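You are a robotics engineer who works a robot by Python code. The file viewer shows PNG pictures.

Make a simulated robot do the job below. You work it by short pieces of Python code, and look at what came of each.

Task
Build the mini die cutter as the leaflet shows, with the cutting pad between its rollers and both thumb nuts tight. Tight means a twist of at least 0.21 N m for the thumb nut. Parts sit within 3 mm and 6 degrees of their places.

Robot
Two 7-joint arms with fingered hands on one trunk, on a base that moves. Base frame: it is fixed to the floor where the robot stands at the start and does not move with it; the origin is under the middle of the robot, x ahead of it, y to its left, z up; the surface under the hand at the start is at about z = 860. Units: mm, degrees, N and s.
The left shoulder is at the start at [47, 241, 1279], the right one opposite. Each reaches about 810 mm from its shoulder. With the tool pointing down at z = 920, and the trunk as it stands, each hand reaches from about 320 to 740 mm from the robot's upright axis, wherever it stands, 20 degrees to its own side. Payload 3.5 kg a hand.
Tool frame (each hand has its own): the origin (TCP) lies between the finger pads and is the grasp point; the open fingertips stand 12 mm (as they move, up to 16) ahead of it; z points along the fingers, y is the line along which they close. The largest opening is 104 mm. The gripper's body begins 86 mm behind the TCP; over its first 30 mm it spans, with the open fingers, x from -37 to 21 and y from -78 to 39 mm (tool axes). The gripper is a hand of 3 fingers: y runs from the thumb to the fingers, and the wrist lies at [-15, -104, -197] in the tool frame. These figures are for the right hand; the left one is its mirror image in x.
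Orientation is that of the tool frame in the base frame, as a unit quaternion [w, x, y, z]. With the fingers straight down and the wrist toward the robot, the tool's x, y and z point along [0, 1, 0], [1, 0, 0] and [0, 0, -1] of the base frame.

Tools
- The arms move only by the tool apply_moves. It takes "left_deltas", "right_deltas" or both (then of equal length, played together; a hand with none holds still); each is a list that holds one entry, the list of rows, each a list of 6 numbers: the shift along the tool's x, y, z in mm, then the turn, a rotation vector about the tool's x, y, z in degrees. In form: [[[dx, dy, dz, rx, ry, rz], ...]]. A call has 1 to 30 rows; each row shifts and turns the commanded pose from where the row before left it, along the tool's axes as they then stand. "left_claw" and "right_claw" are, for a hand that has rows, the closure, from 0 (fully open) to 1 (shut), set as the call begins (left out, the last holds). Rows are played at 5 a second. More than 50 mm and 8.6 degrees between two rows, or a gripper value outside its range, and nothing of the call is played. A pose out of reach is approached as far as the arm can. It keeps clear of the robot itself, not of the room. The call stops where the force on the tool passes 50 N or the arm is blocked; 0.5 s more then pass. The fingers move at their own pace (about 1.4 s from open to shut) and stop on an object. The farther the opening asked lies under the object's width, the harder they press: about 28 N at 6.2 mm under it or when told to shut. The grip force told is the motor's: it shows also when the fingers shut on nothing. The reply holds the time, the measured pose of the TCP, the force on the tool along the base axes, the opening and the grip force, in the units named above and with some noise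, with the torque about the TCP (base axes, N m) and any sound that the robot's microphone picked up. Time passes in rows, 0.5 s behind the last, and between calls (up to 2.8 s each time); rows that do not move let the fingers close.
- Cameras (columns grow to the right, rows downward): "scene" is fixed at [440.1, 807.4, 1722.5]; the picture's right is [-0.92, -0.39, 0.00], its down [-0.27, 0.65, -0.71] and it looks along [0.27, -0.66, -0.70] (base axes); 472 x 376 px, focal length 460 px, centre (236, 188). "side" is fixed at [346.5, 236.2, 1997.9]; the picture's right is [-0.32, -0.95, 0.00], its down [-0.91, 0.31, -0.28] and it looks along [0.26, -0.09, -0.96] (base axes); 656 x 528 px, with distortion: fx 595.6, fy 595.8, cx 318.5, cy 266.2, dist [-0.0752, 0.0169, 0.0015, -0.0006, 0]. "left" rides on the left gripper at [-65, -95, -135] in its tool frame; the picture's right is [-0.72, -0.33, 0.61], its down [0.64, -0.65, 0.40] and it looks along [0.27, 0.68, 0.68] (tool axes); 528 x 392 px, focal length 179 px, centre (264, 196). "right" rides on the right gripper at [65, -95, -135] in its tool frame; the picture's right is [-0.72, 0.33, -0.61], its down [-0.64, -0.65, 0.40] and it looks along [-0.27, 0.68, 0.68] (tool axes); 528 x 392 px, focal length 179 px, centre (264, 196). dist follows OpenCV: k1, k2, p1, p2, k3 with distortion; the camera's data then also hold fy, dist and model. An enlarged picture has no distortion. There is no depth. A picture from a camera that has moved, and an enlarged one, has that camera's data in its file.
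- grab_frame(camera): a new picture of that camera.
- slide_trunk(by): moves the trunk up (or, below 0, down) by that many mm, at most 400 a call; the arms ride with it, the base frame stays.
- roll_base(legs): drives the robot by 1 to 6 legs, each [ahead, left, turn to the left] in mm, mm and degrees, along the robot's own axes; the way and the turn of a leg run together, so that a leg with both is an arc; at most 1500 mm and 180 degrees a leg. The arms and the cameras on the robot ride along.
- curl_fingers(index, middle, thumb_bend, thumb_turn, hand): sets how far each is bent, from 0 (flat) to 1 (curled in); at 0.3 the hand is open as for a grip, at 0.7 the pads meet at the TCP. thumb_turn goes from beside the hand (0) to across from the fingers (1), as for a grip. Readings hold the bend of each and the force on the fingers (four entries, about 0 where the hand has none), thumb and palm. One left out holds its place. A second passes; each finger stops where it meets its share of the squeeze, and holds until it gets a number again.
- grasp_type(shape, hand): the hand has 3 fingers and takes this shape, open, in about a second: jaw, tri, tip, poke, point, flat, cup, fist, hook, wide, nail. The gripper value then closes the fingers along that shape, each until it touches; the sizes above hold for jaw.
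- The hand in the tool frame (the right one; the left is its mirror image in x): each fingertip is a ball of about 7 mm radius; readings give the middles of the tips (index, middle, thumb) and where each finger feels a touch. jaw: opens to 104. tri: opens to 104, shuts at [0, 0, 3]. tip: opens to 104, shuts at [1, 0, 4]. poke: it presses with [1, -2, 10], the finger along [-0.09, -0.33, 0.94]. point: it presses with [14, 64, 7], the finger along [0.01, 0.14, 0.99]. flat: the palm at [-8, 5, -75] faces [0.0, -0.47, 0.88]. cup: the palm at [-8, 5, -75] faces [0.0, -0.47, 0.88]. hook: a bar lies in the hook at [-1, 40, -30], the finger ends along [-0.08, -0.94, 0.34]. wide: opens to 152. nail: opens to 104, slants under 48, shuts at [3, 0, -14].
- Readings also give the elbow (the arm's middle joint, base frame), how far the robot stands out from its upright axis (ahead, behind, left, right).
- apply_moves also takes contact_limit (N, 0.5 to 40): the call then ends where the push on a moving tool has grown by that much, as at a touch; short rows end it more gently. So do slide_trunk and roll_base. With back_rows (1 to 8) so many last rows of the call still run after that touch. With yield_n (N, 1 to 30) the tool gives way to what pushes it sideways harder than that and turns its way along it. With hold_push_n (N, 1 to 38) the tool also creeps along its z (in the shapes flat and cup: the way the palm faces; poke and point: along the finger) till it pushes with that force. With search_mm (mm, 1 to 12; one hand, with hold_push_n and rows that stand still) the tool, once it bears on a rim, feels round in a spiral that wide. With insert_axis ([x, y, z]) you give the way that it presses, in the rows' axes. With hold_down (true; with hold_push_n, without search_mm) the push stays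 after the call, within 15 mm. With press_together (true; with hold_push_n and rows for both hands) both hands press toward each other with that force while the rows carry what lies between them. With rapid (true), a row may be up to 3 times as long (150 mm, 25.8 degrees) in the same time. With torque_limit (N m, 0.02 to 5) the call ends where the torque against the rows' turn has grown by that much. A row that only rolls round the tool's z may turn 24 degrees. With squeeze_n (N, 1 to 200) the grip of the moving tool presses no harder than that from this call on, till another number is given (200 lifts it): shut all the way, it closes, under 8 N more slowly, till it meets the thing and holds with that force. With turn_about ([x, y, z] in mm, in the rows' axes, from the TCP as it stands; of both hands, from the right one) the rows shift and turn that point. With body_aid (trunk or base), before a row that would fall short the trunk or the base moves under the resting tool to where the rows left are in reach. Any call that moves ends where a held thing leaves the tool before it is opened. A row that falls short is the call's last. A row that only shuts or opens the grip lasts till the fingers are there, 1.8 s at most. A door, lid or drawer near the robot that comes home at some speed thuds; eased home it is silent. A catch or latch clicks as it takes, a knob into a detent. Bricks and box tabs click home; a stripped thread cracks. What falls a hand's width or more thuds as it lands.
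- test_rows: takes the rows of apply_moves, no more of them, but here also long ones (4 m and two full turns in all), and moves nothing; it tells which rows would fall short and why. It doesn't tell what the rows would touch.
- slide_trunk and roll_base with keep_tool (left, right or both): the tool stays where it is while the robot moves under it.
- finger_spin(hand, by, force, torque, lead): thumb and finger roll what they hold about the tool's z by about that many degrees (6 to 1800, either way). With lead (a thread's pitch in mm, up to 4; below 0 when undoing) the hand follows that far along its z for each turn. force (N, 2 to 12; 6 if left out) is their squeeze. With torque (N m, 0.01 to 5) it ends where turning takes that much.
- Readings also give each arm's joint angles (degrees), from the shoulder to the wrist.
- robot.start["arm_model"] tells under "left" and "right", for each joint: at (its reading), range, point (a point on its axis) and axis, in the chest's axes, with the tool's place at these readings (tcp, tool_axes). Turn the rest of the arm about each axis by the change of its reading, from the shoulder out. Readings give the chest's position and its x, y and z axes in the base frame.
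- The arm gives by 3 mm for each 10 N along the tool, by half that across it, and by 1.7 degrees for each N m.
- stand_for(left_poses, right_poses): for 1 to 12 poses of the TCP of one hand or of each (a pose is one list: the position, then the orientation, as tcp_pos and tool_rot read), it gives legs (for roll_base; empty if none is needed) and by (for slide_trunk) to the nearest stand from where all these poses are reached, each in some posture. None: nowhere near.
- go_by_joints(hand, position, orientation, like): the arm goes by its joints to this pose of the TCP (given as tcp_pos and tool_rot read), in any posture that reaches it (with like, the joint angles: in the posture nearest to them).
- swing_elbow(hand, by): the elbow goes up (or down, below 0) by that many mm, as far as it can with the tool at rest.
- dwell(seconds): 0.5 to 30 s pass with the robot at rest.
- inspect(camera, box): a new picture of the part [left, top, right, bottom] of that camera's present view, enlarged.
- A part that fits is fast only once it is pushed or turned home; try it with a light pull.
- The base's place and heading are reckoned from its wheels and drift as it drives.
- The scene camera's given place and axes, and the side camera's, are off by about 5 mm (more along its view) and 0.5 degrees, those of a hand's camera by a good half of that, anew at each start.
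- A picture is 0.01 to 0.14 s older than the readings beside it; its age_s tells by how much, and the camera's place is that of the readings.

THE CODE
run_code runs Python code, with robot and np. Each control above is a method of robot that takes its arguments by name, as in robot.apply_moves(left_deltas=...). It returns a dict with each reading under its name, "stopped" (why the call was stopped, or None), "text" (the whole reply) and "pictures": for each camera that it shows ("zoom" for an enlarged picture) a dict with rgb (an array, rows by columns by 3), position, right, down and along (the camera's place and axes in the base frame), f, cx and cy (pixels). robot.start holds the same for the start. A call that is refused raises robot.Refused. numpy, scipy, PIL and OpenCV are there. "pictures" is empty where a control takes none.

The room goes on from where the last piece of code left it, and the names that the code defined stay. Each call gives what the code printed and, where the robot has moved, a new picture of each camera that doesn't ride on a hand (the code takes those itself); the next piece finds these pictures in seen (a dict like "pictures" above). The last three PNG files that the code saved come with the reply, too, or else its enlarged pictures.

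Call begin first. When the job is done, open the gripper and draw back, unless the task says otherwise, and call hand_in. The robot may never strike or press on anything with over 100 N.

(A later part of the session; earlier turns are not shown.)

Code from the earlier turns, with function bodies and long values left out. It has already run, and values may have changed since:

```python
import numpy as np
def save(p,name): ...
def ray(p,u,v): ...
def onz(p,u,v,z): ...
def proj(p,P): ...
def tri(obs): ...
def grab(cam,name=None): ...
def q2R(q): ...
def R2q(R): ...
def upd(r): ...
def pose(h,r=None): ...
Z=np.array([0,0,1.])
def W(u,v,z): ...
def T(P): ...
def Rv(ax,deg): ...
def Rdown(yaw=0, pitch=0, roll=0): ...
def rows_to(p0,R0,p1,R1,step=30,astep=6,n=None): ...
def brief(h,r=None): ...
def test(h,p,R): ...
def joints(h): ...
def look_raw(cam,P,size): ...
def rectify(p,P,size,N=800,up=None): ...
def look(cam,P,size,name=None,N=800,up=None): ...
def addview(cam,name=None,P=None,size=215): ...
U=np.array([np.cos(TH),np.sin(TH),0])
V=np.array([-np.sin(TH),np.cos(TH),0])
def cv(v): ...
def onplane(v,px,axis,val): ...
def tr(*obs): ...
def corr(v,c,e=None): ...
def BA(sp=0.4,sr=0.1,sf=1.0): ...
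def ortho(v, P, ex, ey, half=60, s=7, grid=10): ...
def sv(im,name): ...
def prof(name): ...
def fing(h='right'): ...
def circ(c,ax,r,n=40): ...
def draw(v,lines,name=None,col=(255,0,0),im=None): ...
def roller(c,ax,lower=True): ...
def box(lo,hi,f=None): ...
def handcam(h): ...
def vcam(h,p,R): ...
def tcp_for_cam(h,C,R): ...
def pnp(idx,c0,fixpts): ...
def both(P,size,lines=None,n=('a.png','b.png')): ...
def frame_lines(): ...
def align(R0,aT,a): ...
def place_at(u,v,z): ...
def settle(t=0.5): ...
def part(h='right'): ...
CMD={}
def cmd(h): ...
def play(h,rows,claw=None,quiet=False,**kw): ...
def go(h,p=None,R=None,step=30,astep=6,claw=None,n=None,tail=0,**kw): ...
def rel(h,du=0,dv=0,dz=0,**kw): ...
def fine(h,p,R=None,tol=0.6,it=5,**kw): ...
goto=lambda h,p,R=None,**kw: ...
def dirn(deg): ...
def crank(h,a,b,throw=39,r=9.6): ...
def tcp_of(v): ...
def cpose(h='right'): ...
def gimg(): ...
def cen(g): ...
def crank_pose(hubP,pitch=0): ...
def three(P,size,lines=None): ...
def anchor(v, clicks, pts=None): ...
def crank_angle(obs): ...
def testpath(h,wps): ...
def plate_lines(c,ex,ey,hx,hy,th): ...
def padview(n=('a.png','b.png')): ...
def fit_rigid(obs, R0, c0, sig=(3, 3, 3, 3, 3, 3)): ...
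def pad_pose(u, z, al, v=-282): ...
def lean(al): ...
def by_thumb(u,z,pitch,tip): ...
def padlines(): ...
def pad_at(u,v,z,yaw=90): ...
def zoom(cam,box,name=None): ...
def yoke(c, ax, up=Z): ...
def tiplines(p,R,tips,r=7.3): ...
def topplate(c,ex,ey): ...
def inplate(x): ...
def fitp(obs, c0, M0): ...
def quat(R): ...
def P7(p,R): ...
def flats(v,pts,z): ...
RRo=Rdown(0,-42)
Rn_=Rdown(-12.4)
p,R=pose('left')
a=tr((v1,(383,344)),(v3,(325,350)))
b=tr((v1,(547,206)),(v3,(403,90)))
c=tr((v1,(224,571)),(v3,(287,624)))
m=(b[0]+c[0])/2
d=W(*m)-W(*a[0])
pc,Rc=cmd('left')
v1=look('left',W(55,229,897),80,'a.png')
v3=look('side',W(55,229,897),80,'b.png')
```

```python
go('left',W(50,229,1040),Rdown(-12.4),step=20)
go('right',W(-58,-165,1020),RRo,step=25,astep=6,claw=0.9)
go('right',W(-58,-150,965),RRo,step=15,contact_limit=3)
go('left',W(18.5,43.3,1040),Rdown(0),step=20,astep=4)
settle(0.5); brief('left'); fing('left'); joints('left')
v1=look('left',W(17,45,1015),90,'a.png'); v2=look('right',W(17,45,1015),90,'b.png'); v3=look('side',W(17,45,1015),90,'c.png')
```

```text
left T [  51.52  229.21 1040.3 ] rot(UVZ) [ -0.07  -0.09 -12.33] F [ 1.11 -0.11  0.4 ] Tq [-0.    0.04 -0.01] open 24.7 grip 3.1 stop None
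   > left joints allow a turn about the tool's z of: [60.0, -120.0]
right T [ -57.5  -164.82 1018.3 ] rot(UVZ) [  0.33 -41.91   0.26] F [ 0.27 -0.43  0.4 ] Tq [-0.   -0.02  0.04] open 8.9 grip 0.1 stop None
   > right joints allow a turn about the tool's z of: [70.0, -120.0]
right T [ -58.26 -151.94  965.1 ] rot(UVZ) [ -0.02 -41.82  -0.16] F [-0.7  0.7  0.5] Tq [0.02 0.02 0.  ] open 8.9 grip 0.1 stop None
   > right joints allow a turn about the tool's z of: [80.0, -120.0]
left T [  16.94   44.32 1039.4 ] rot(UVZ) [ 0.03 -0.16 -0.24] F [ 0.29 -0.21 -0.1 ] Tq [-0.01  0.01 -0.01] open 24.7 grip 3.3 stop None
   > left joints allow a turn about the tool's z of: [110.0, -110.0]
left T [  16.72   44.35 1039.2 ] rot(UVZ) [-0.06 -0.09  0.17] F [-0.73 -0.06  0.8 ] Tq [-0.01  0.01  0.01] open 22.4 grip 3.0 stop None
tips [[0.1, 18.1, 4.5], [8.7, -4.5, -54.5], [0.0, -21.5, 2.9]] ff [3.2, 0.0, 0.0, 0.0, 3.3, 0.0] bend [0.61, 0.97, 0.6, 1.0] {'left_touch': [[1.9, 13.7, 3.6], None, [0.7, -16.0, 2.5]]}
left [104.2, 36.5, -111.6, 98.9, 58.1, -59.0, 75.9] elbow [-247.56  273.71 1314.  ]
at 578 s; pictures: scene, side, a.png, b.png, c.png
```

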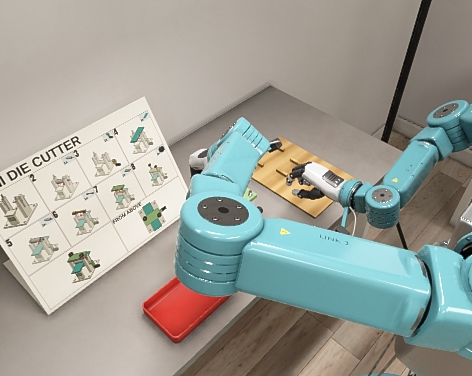

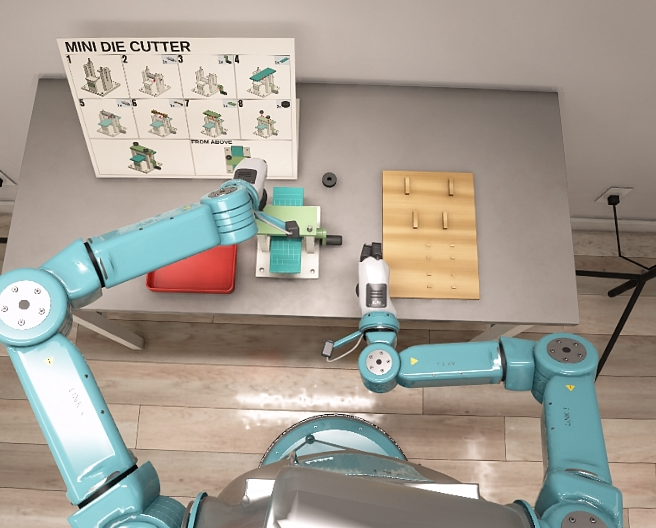

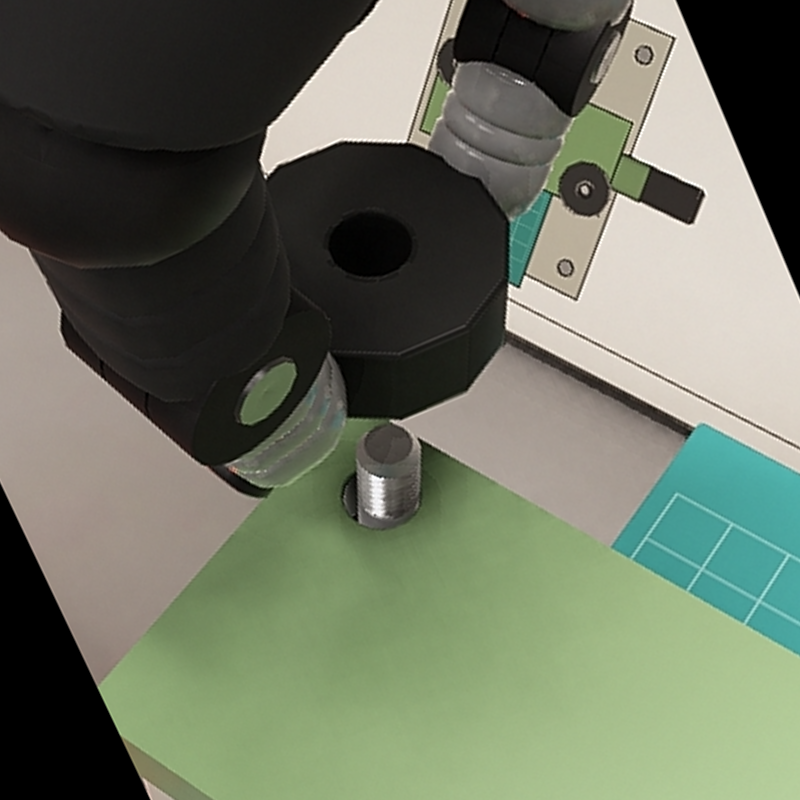

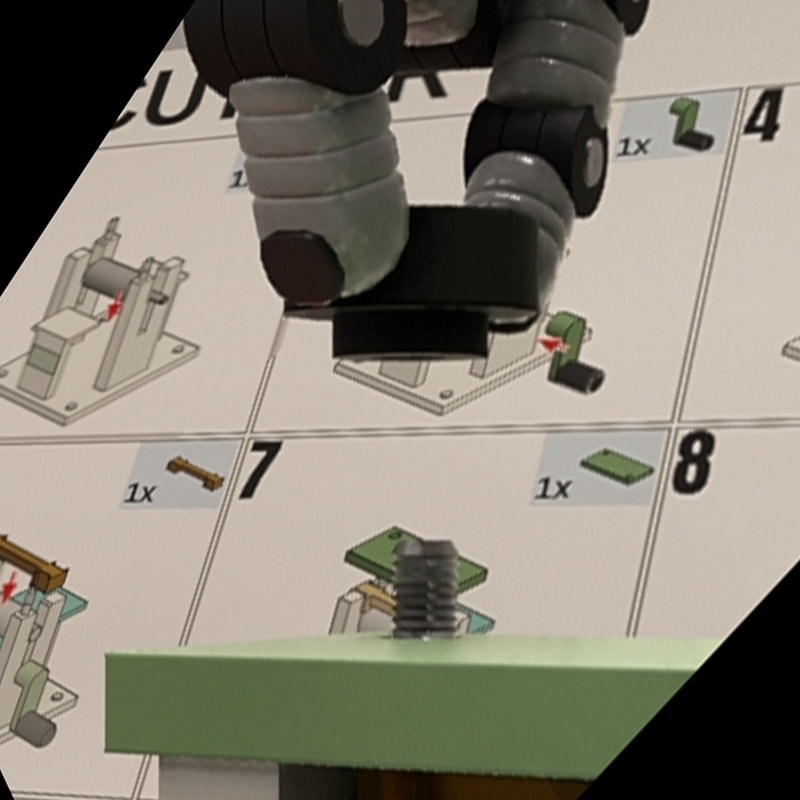

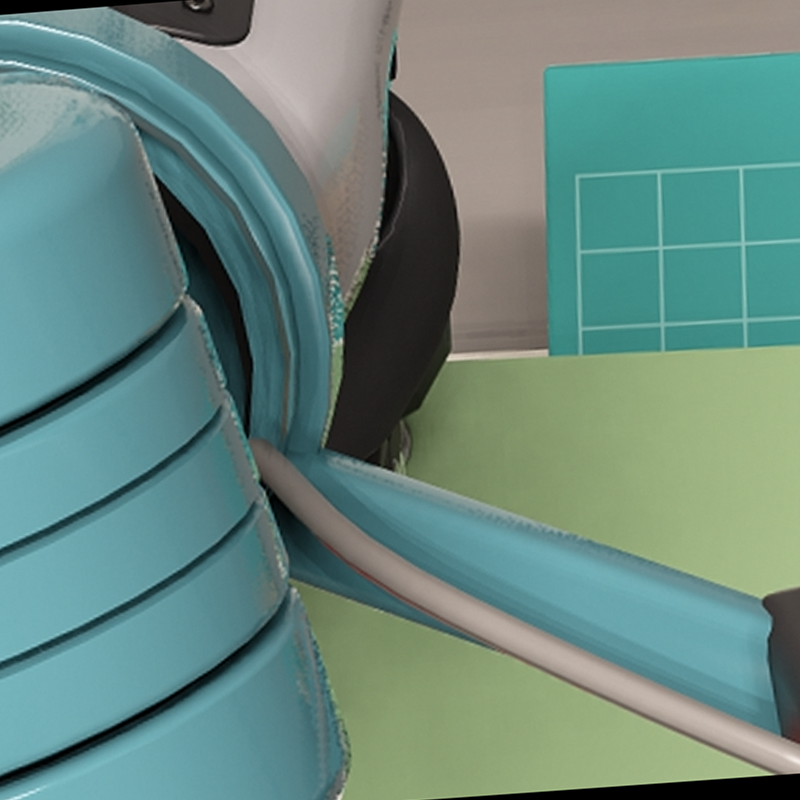

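```python
s=tr((v1,(389,443)),(v2,(426,542))); n=tr((v1,(370,243)),(v2,(412,213))); print(s,n,n[0]-s[0])
def nut(c,ax=Z,ph=0):
    ax=ax/np.linalg.norm(ax)
    return [circ(c,ax,14.6),circ(c-ax*11,ax,14.6),circ(c,ax,4.3),circ(c-ax*11,ax,8.7),circ(c-ax*16,ax,8.7)]
def stud(c): return [circ(c,Z,2.8),circ(c-Z*2,Z,4),circ(c-Z*11,Z,4)]
draw(v1,nut(W(*n[0]))+stud(W(*s[0])),'a.png'); draw(v2,nut(W(*n[0]))+stud(W(*s[0])),'b.png')
```

```text
(array([ 17.86,  45.35, 997.64]), [0.2, 0.2]) (array([  16.87,   46.55, 1035.16]), [0.3, 0.3]) [-0.99  1.2  37.52]
at 578 s; pictures: a.png, b.png
```

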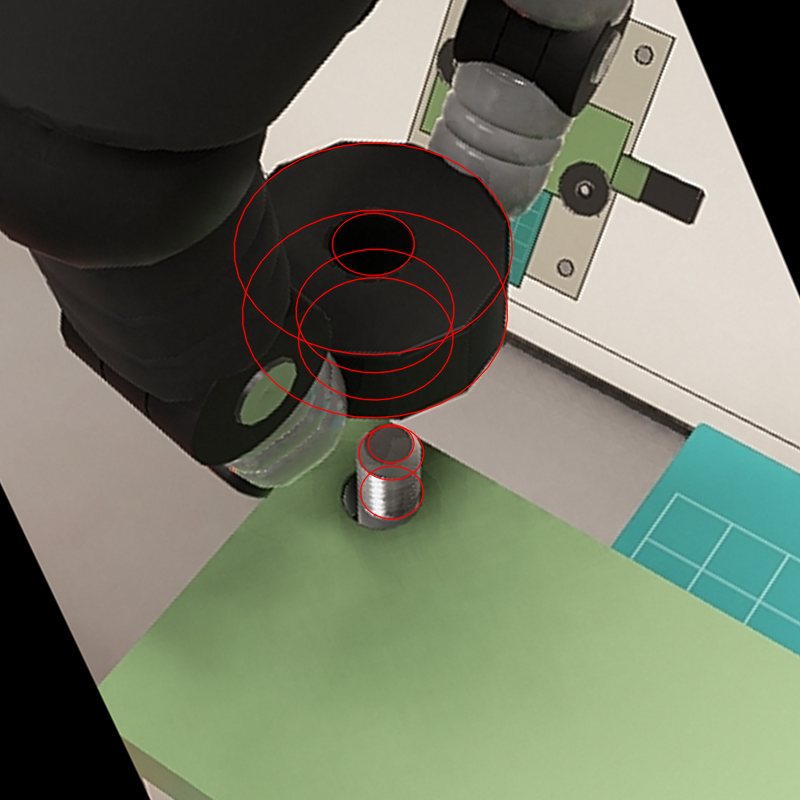

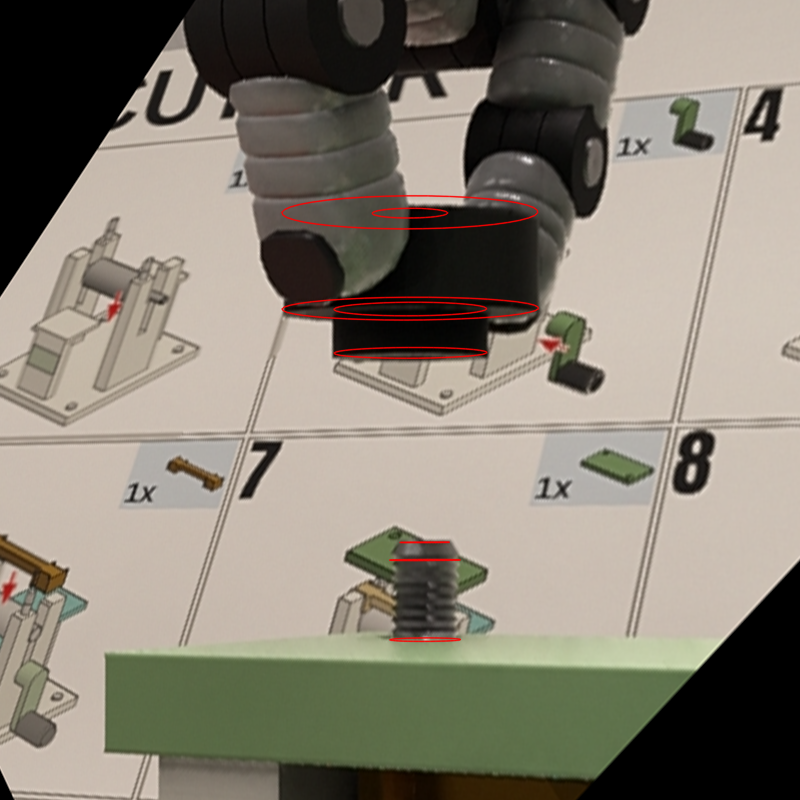

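```python
pc,Rc=cmd('left')
go('left',pc+U*1.0-V*1.2-Z*18,Rc,step=3,contact_limit=2.5)
settle(0.5); brief('left')
v1=look('left',W(17,45,1008),60,'a.png'); v2=look('right',W(17,45,1005),50,'b.png')
```

```text
left T [  17.74   43.35 1021.2 ] rot(UVZ) [0.16 0.03 0.17] F [-0.35 -0.77  0.4 ] Tq [-0.03  0.01 -0.02] open 22.4 grip 2.5 stop None
   > left joints allow a turn about the tool's z of: [110.0, -110.0]
left T [  17.69   43.22 1021.3 ] rot(UVZ) [-0.06 -0.09  0.17] F [ 0.1   1.43 -0.7 ] Tq [-0.01 -0.05 -0.01] open 22.4 grip 3.0 stop None
at 580 s; pictures: scene, side, a.png, b.png
```

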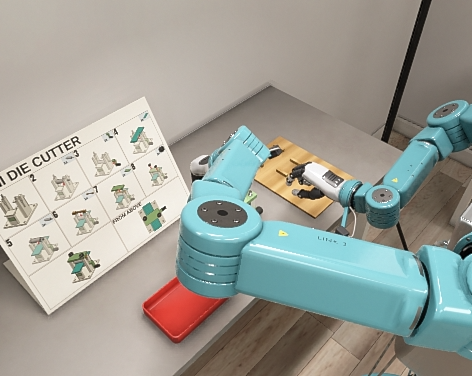

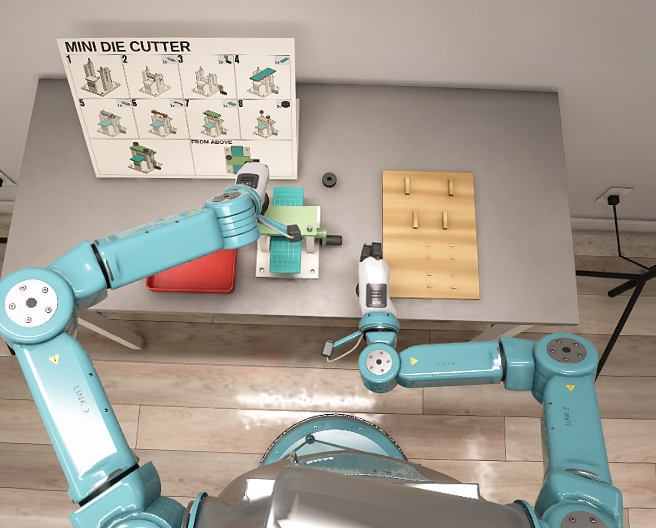

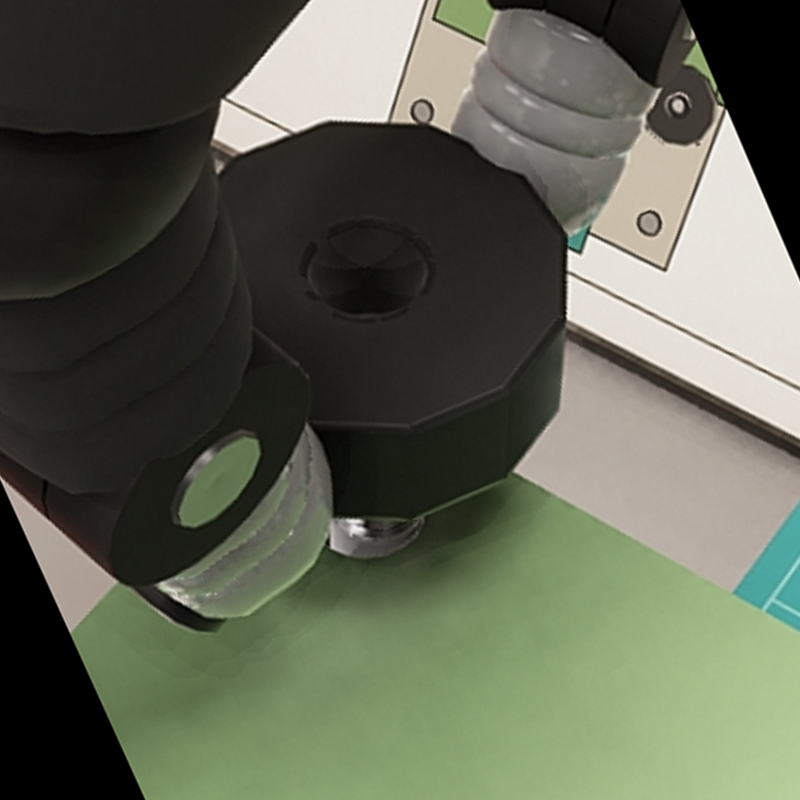

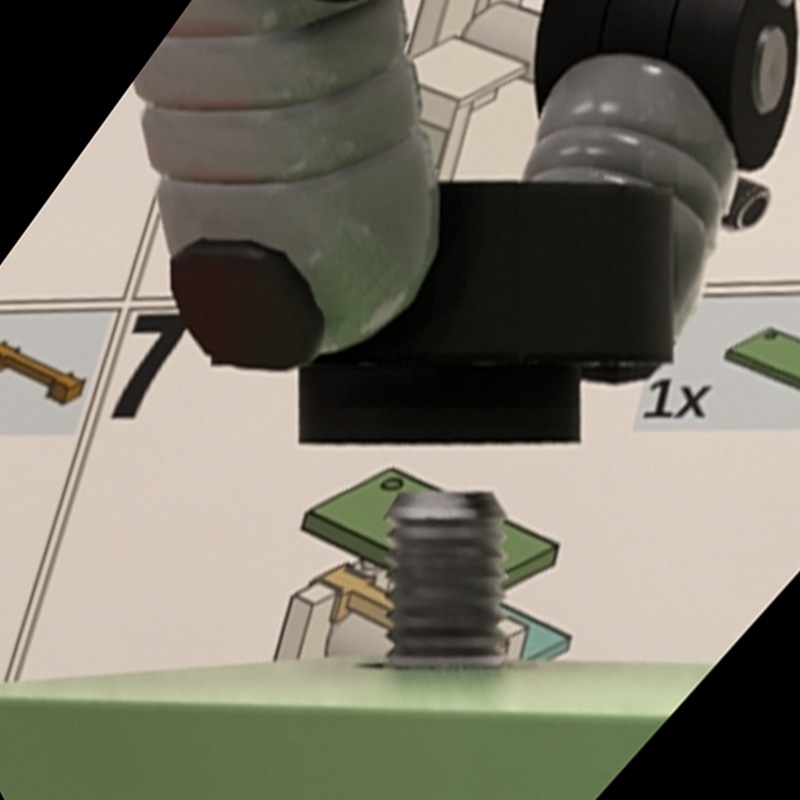

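```python
n=tr((v1,(367,269)),(v2,(440,188))); print(n, n[0]-s[0])
hole=np.array([17.1,45.5,986.7]); print(onplane(v1,(372,558),'z',986.7))
draw(v1,nut(W(*n[0]))+stud(W(*s[0]))+[circ(W(17.6,46.0,986.7),Z,4.8)],'a.png')
```

```text
(array([  16.78,   45.45, 1017.07]), [0.46, 0.46]) [-1.08  0.1  19.42]
[ 12.5   42.99 986.7 ]
at 580 s; pictures: a.png
```

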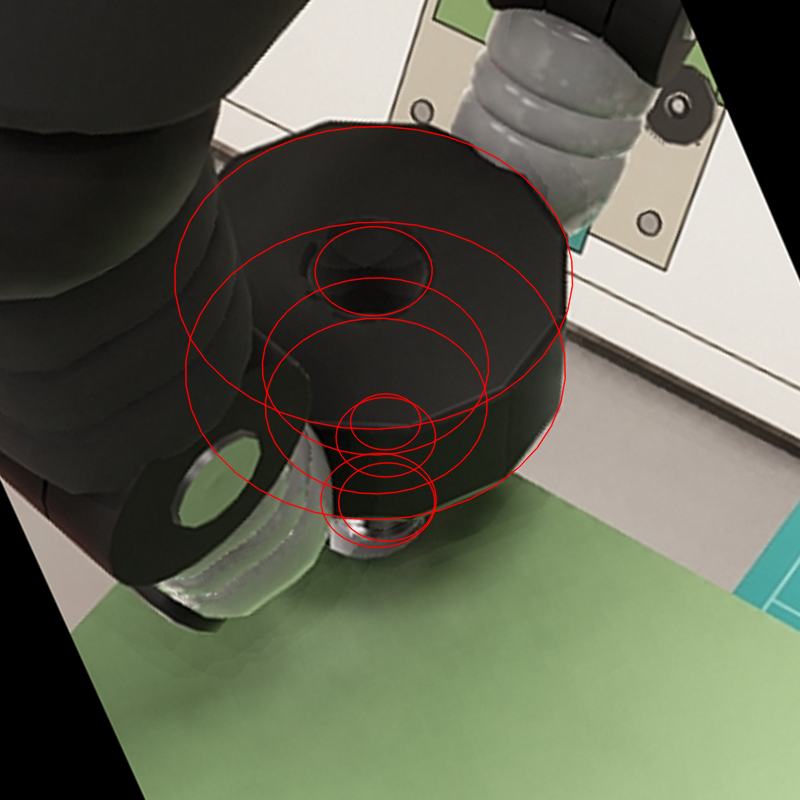

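```python
pc,Rc=cmd('left')
go('left',pc+U*0.3-V*0.35-Z*2,Rc,step=1,quiet=True)
for i in range(9):
    pc,Rc=cmd('left')
    go('left',pc-Z*0.9,Rc,step=1,tail=2,quiet=True)
    r=robot.dwell(seconds=0.5); upd(r); F=np.array(r['left_mean force']); print(np.round(T(np.array(r['left_tcp_pos'])),2),np.round([F@U,F@V,F[2]],2),r['left_grasp_force'])
    if F[2]>1.0: break
fing('left')
v1=look('left',W(17,45,1003),60,'a.png'); v2=look('right',W(17,45,1002),50,'b.png')
```

```text
[  18.92   42.51 1018.9 ] [-0.13  0.05 -0.41] 3.1
[  18.38   42.52 1017.4 ] [ 0.29  0.02 -0.32] 2.9
[  19.72   41.   1016.5 ] [0.07 0.05 0.06] 3.0
[  18.6   42.5 1014.6] [-0.56 -0.03 -0.26] 2.8
[  18.29   41.63 1014.8 ] [-0.46 -0.04 -0.05] 2.9
[  18.7    42.53 1014.5 ] [-0.25 -0.48 -0.18] 2.7
[  18.33   41.54 1012.4 ] [-0.85  0.37 -0.95] 3.3
[  18.24   41.5  1012.3 ] [-0.46  0.1  -0.1 ] 2.8
[  18.14   41.47 1011.9 ] [-0.08 -0.23  1.61] 3.7
tips [[0.1, 18.1, 4.5], [8.7, -4.5, -54.5], [0.2, -21.8, 3.1]] ff [3.0, 0.1, 0.1, 0.0, 3.4, 0.1] bend [0.6, 0.97, 0.6, 1.0] {'left_touch': [[2.5, 12.7, 4.1], None, [2.2, -15.9, 2.9]]}
at 592 s; pictures: scene, side, a.png, b.png
```

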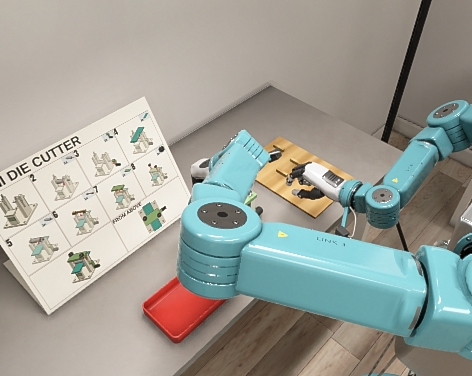

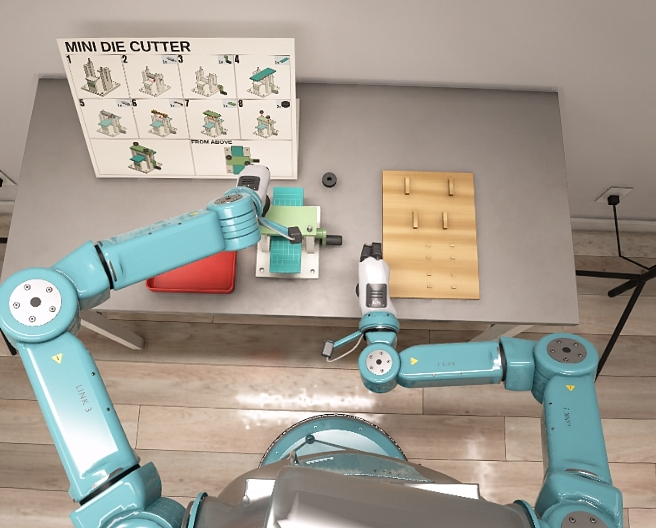

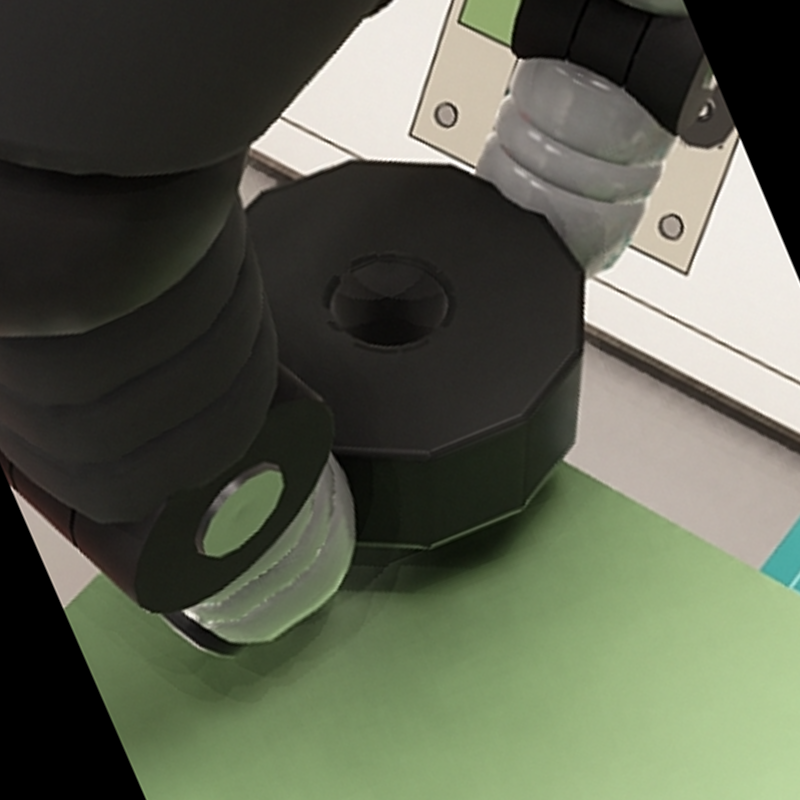

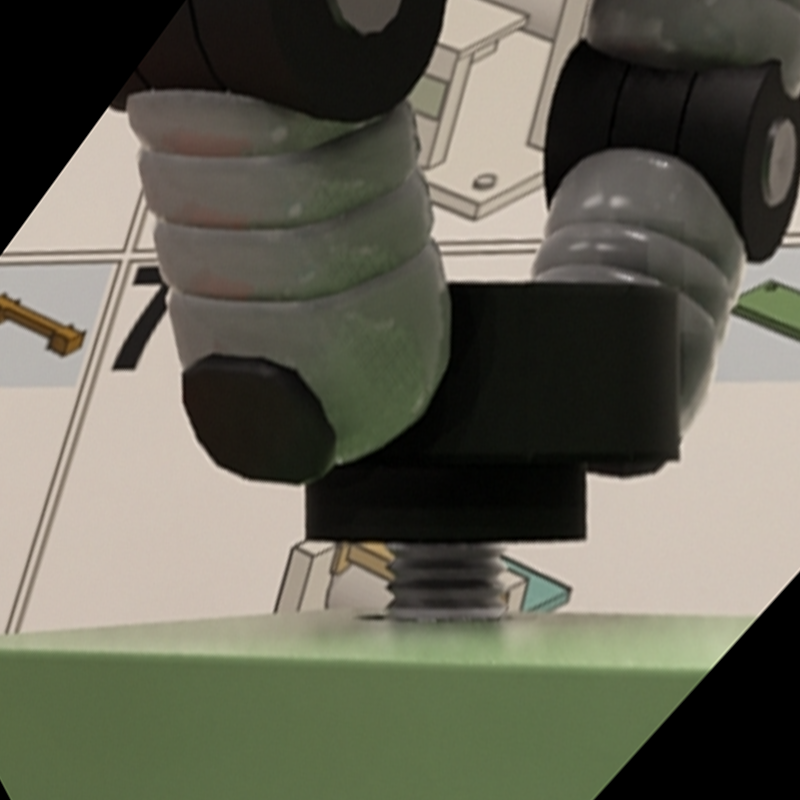

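```python
r=robot.finger_spin(hand='left',by=180,force=5,torque=0.08,lead=1.8); upd(r); CMD.pop('left',None); print(r['text'][:1500])
settle(0.5); brief('left'); fing('left')
v1=look('left',W(17,45,1003),60,'a.png'); v2=look('right',W(17,45,1002),50,'b.png')
```

```text
t: 607.0
left_tcp_pos: [747.9, 200.4, 1010.0]
left_tool_rot: [0.001, 0.823, 0.568, 0.0]
left_ft_force: [0.8, 0.6, 0.1]
left_ft_torque: [0.0, -0.06, 0.0]
left_opening: 32.0
left_grasp_force: 0.0
left_shape: tip
left_bend: [0.56, 0.92, 0.57, 1.0]
left_finger forces: [0.0, 0.1, 0.0, 0.0, 0.1, 0.1]
left_fingertips: [[-1.0, 24.5, 4.3], [7.9, -3.5, -45.3], [0.9, -26.2, 3.4]]
left_joint angles: [100.5, 35.6, -112.0, 97.6, 54.2, -57.5, 77.9]
left_elbow: [586.8, 505.6, 1296.8]
right_tcp_pos: [607.9, 45.7, 965.3]
right_tool_rot: [0.294, 0.77, 0.529, 0.204]
right_ft_force: [-1.2, 0.0, -0.3]
right_ft_torque: [0.0, -0.01, 0.03]
right_opening: 8.9
right_grasp_force: 0.2
right_shape: tip
right_bend: [0.65, 0.93, 0.67, 1.0]
right_finger forces: [0.0, 0.0, 0.0, 0.0, 0.0, 0.0]
right_fingertips: [[0.6, 12.0, 3.8], [-8.9, -4.5, -47.4], [0.1, -12.9, 2.8]]
right_joint angles: [56.6, 20.1, -98.4, 108.2, -29.3, -92.1, 98.0]
right_elbow: [306.5, -145.3, 1095.6]
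trunk travel left (down, up): [-374.0, 380.0]
robot x, y, heading: [161.1, 245.2, -21.0]
stands out: [615.0, 240.0, 468.0, 374.0]
chest position: [185.5, 237.1, 1280.1]
chest axes: [[0.9317, -0.3552, -0.0757], [0.3563, 0.9344, 0.0], [0.0708, -0.027, 0.9971]]
fingers rolled: 179.0
strokes: 7
left T [  17.1    42.78 1010.  ] rot(UVZ) [-0.06 -0.09  0.17] F [ 0.4  -0.49  0.8 ] Tq [0.02 0.01 0.01] open 32.1 grip 0.1 stop None
tips [[0.4, 23.7, 4.5], [8.2, -3.7, -46.4], [0.3, -26.2, 3.0]] ff [0.0, 0.0, 0.0, 0.0, 0.0, 0.0] bend [0.56, 0.93, 0.57, 1.0] {}
at 608 s; pictures: scene, side, a.png, b.png
```

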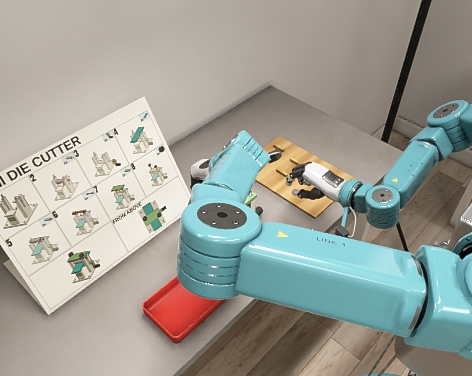

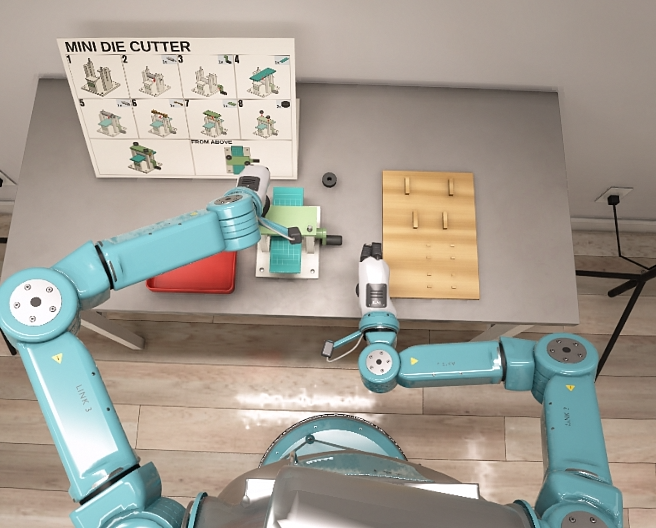

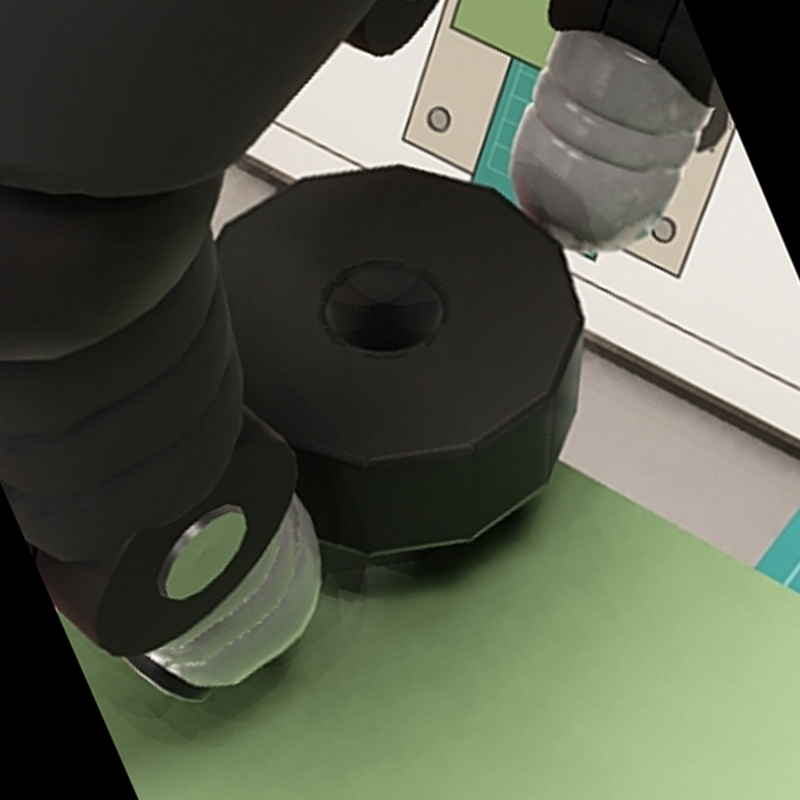

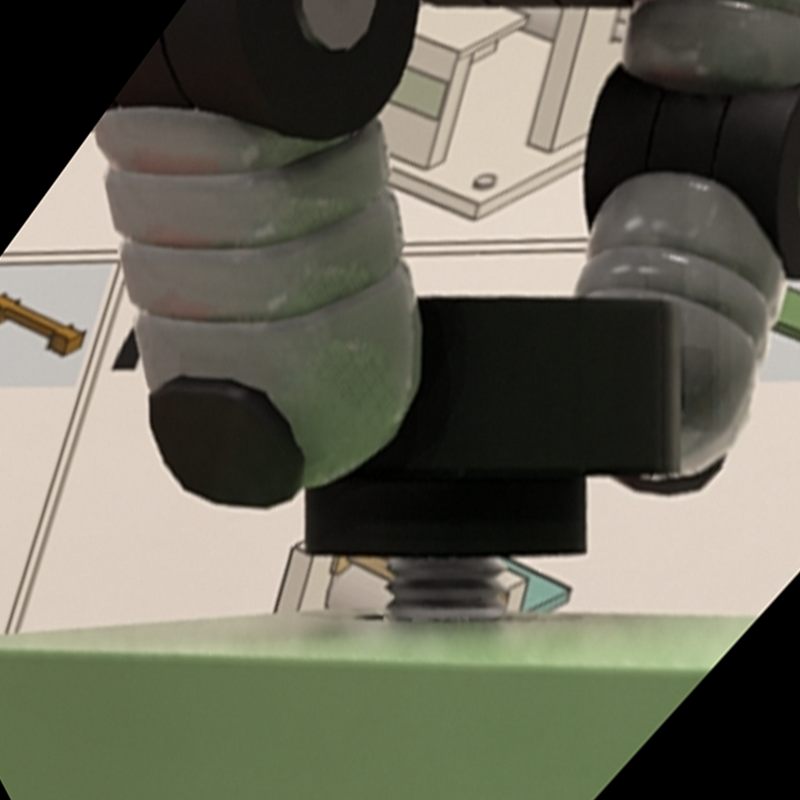

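```python
def spin(h,**kw):
    r=robot.finger_spin(hand=h,**kw); upd(r); CMD.pop(h,None)
    t=r['text']; print('stopped:',r['stopped']); print(t[t.find('chest axes'):].split('\n',1)[1]); print(t[:t.find('t: ')])
    settle(0.5); brief(h); return r
r=spin('left',by=600,force=5,torque=0.08,lead=1.75)
v2=look('right',W(17,45,1002),50,'b.png')
```

```text
stopped: None
fingers rolled: 598.0
strokes: 18

left T [  18.27   42.26 1006.  ] rot(UVZ) [-0.06 -0.09  0.17] F [ 0.12  0.26 -0.5 ] Tq [ 0.01  0.04 -0.02] open 31.9 grip 0.0 stop None
at 646 s; pictures: scene, side, b.png
```

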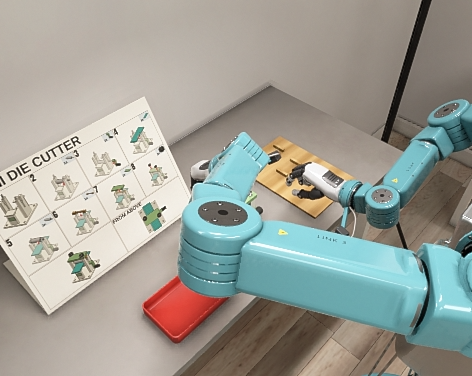

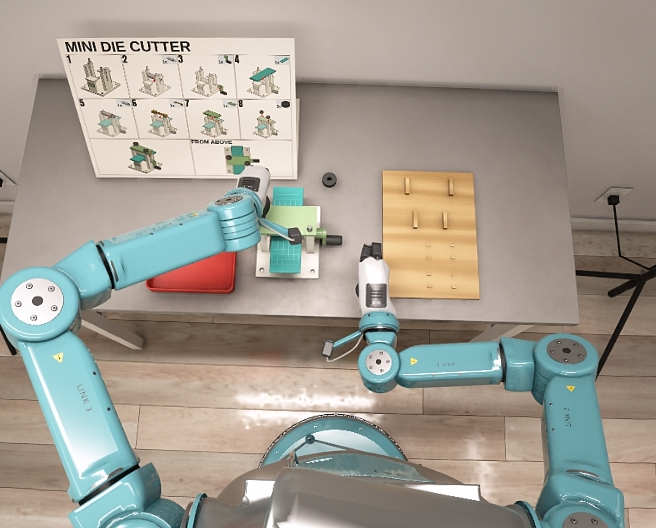

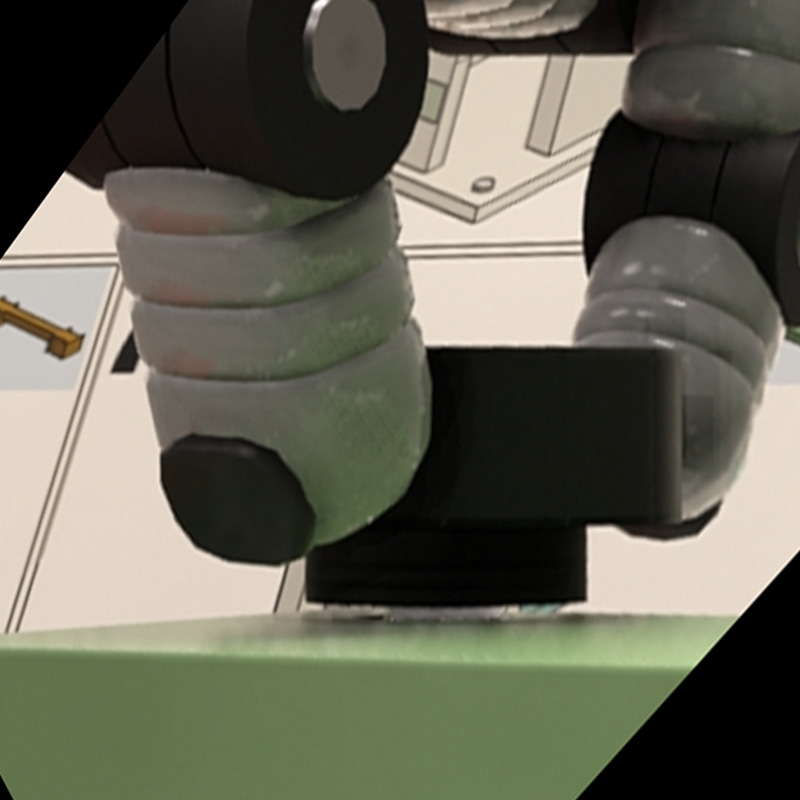

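```python
r=spin('left',by=330,force=6,torque=0.08,lead=1.8)
v2=look('right',W(17,45,1002),50,'b.png'); v1=look('left',W(17,45,1000),60,'a.png')
```

```text
stopped: the twist at the wrist rose to the torque asked for
fingers rolled: 261.0
strokes: 7
stopped: the twist at the wrist rose to the torque asked for

left T [  18.09   41.87 1005.2 ] rot(UVZ) [-0.06 -0.09  0.17] F [ 0.7  -0.16 -0.6 ] Tq [-0.   -0.04  0.03] open 33.6 grip 0.0 stop None
at 664 s; pictures: scene, side, b.png, a.png
```

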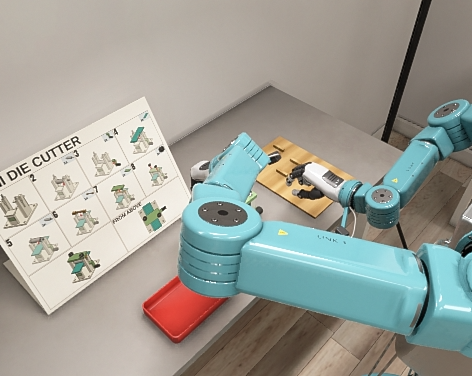

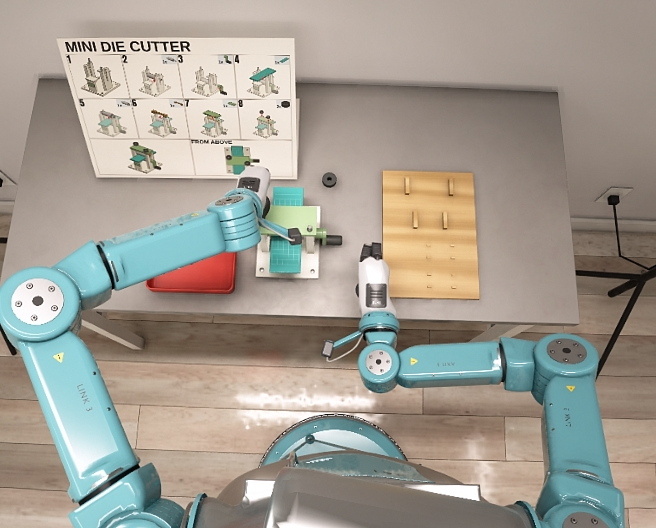

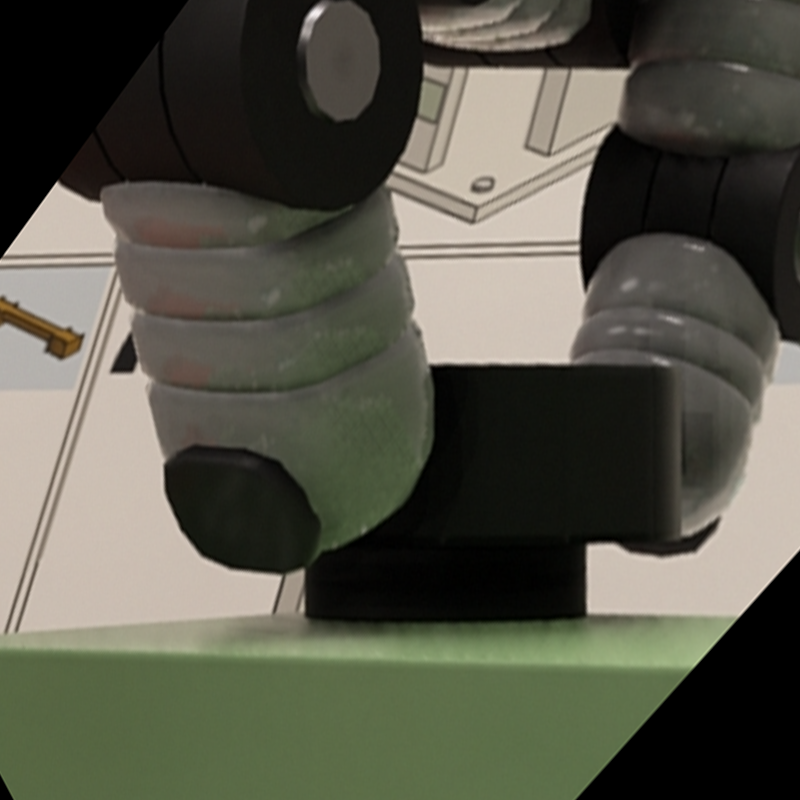

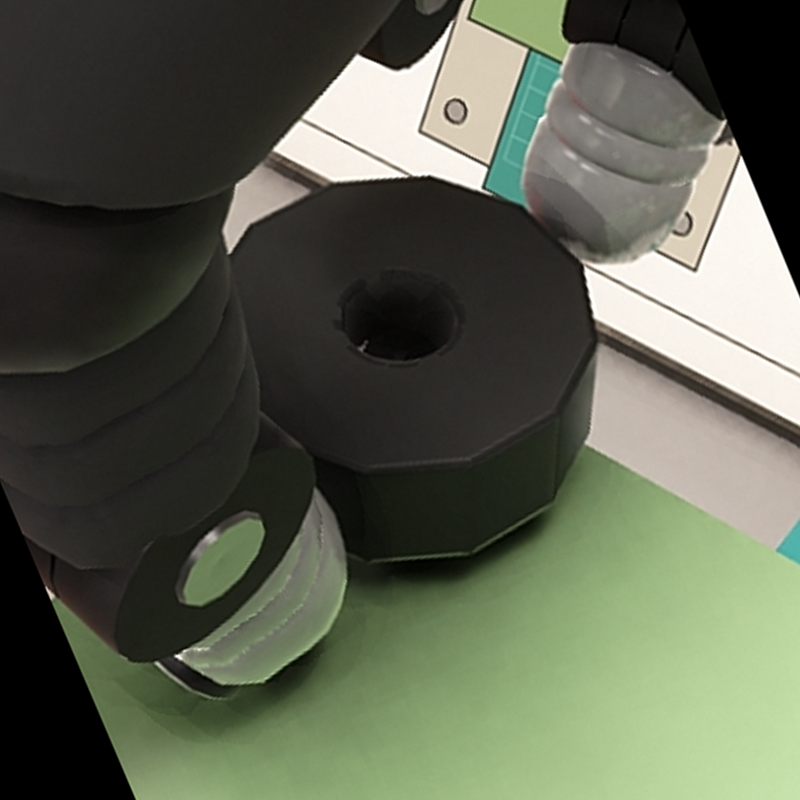

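```python
pc,Rc=cmd('left')
go('left',pc+V*1.5-U*0.3,Rc,step=1,tail=1,quiet=True)
play('left',[[0]*6]*6,1.0,squeeze_n=6); fing('left')
play('left',[[0]*6]*5,1.0,squeeze_n=20); fing('left')
def meas(h,n=6):
    Ts=[];Fs=[]
    for i in range(n):
        r=robot.dwell(seconds=0.5); upd(r); Ts.append(r[h+'_ft_torque']); Fs.append(r[h+'_mean force'])
    Tm=np.mean(Ts,0); F=np.mean(Fs,0)
    print('Tz %.3f (sd %.3f)'%(Tm[2],np.std(np.array(Ts)[:,2])),'F',np.round([F@U,F@V,F[2]],2),'grip',r[h+'_grasp_force'],'tips',r[h+'_fingertips'][0],r[h+'_fingertips'][2]); return Tm[2]
T0=meas('left')
v1=look('left',W(17,45,1000),60,'a.png')
```

```text
left T [  19.05   44.7  1005.9 ] rot(UVZ) [0.   0.   0.17] F [1.16 0.87 0.4 ] Tq [-0.02 -0.03  0.01] open 25.1 grip 5.8 stop None
   > left joints allow a turn about the tool's z of: [30.0, -110.0]
tips [[-0.8, 17.5, 4.1], [7.7, -2.8, -58.1], [-0.4, -20.6, 2.4]] ff [5.4, 0.1, 0.1, 0.0, 5.3, 0.1] bend [0.62, 1.0, 0.59, 1.0] {'left_touch': [[-1.3, 11.6, 4.0], None, [-0.2, -14.3, 3.6]]}
left T [  18.86   44.63 1006.  ] rot(UVZ) [ 0.09 -0.06  0.17] F [-0.67  0.07 -0.9 ] Tq [ 0.   -0.03  0.  ] open 20.6 grip 20.0 stop None
   > left joints allow a turn about the tool's z of: [30.0, -110.0]
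tips [[0.8, 16.5, 4.1], [8.5, -1.2, -58.2], [-2.2, -19.6, 2.7]] ff [18.3, 0.0, 0.0, 0.1, 18.9, 0.1] bend [0.62, 1.0, 0.6, 1.0] {'left_touch': [[0.0, 13.5, 4.2], None, [0.2, -15.0, 3.1]]}
Tz -0.000 (sd 0.018) F [-0.67 -0.09  0.02] grip 19.6 tips [0.8, 16.5, 4.1] [-2.2, -19.6, 2.7]
at 671 s; pictures: scene, side, a.png
```

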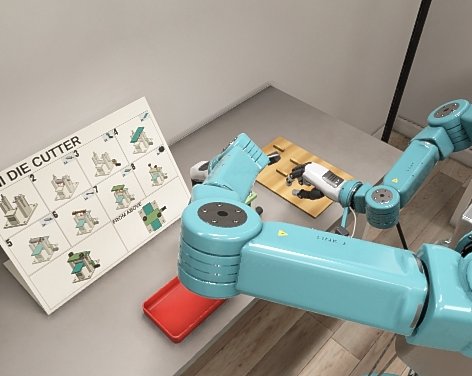

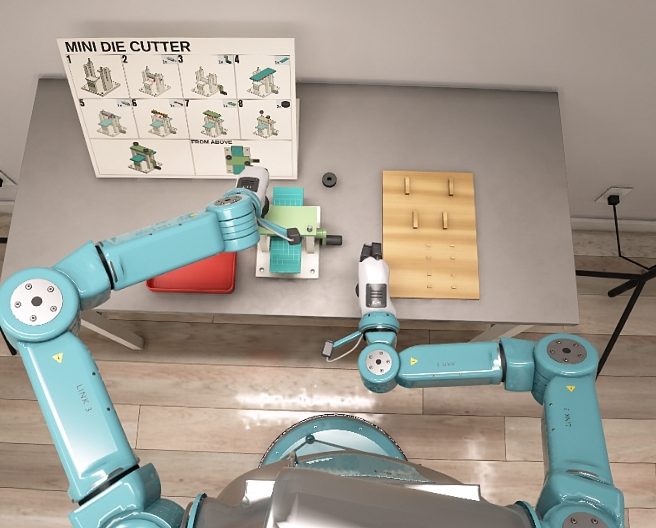

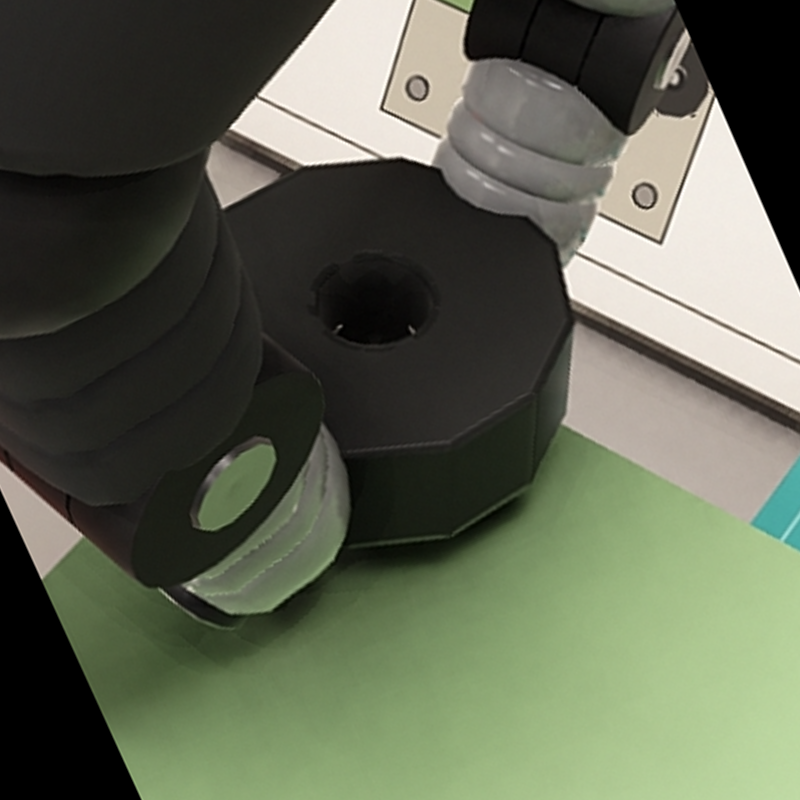

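```python
def twist(h,deg,about=(0,-1.5,0)):
    pc,Rc=cmd(h); c=pc+Rc@np.array(about,float); dR=Rv(Z,-deg)
    go(h,c+dR@(pc-c),dR@Rc,astep=1.5,tail=1,quiet=True)
for i in range(8):
    twist('left',3); print(3*(i+1),end=' '); t=meas('left',3)
    if abs(t)>0.26: break
fing('left')
v1=look('left',W(17,45,1000),60,'a.png')
```

```text
3 Tz -0.090 (sd 0.045) F [ 0.89  3.22 -0.11] grip 19.8 tips [0.3, 15.5, 4.1] [-5.6, -19.9, 3.1]
6 Tz 0.053 (sd 0.033) F [0.64 2.02 0.13] grip 20.1 tips [0.3, 16.7, 3.8] [-2.9, -20.1, 3.0]
9 Tz 0.137 (sd 0.025) F [ 0.07 -0.47  0.07] grip 20.5 tips [0.3, 16.7, 3.8] [-2.6, -19.4, 3.8]
12 Tz 0.170 (sd 0.008) F [-0.29 -1.47  0.05] grip 20.0 tips [0.3, 16.7, 3.8] [0.5, -20.6, 2.9]
15 Tz 0.190 (sd 0.036) F [ 1.44 -2.34  0.14] grip 20.1 tips [0.3, 16.7, 3.8] [0.3, -19.9, 2.7]
18 Tz 0.187 (sd 0.005) F [-0.06 -0.78  0.03] grip 19.9 tips [0.3, 16.7, 3.8] [0.3, -19.9, 2.7]
21 Tz 0.203 (sd 0.019) F [-0.69 -0.96 -0.04] grip 20.2 tips [0.3, 16.7, 3.8] [0.3, -19.9, 2.7]
24 Tz 0.213 (sd 0.009) F [-2.19 -1.5   0.03] grip 20.1 tips [0.3, 16.7, 3.8] [-0.7, -19.7, 3.2]
tips [[0.3, 16.7, 3.8], [8.4, -2.4, -59.1], [-0.7, -19.7, 3.2]] ff [19.3, 0.0, 0.0, 0.0, 20.7, 0.0] bend [0.62, 1.0, 0.59, 1.0] {'left_touch': [[-1.0, 13.6, 4.0], None, [0.2, -16.2, 3.3]]}
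at 690 s; pictures: scene, side, a.png
```

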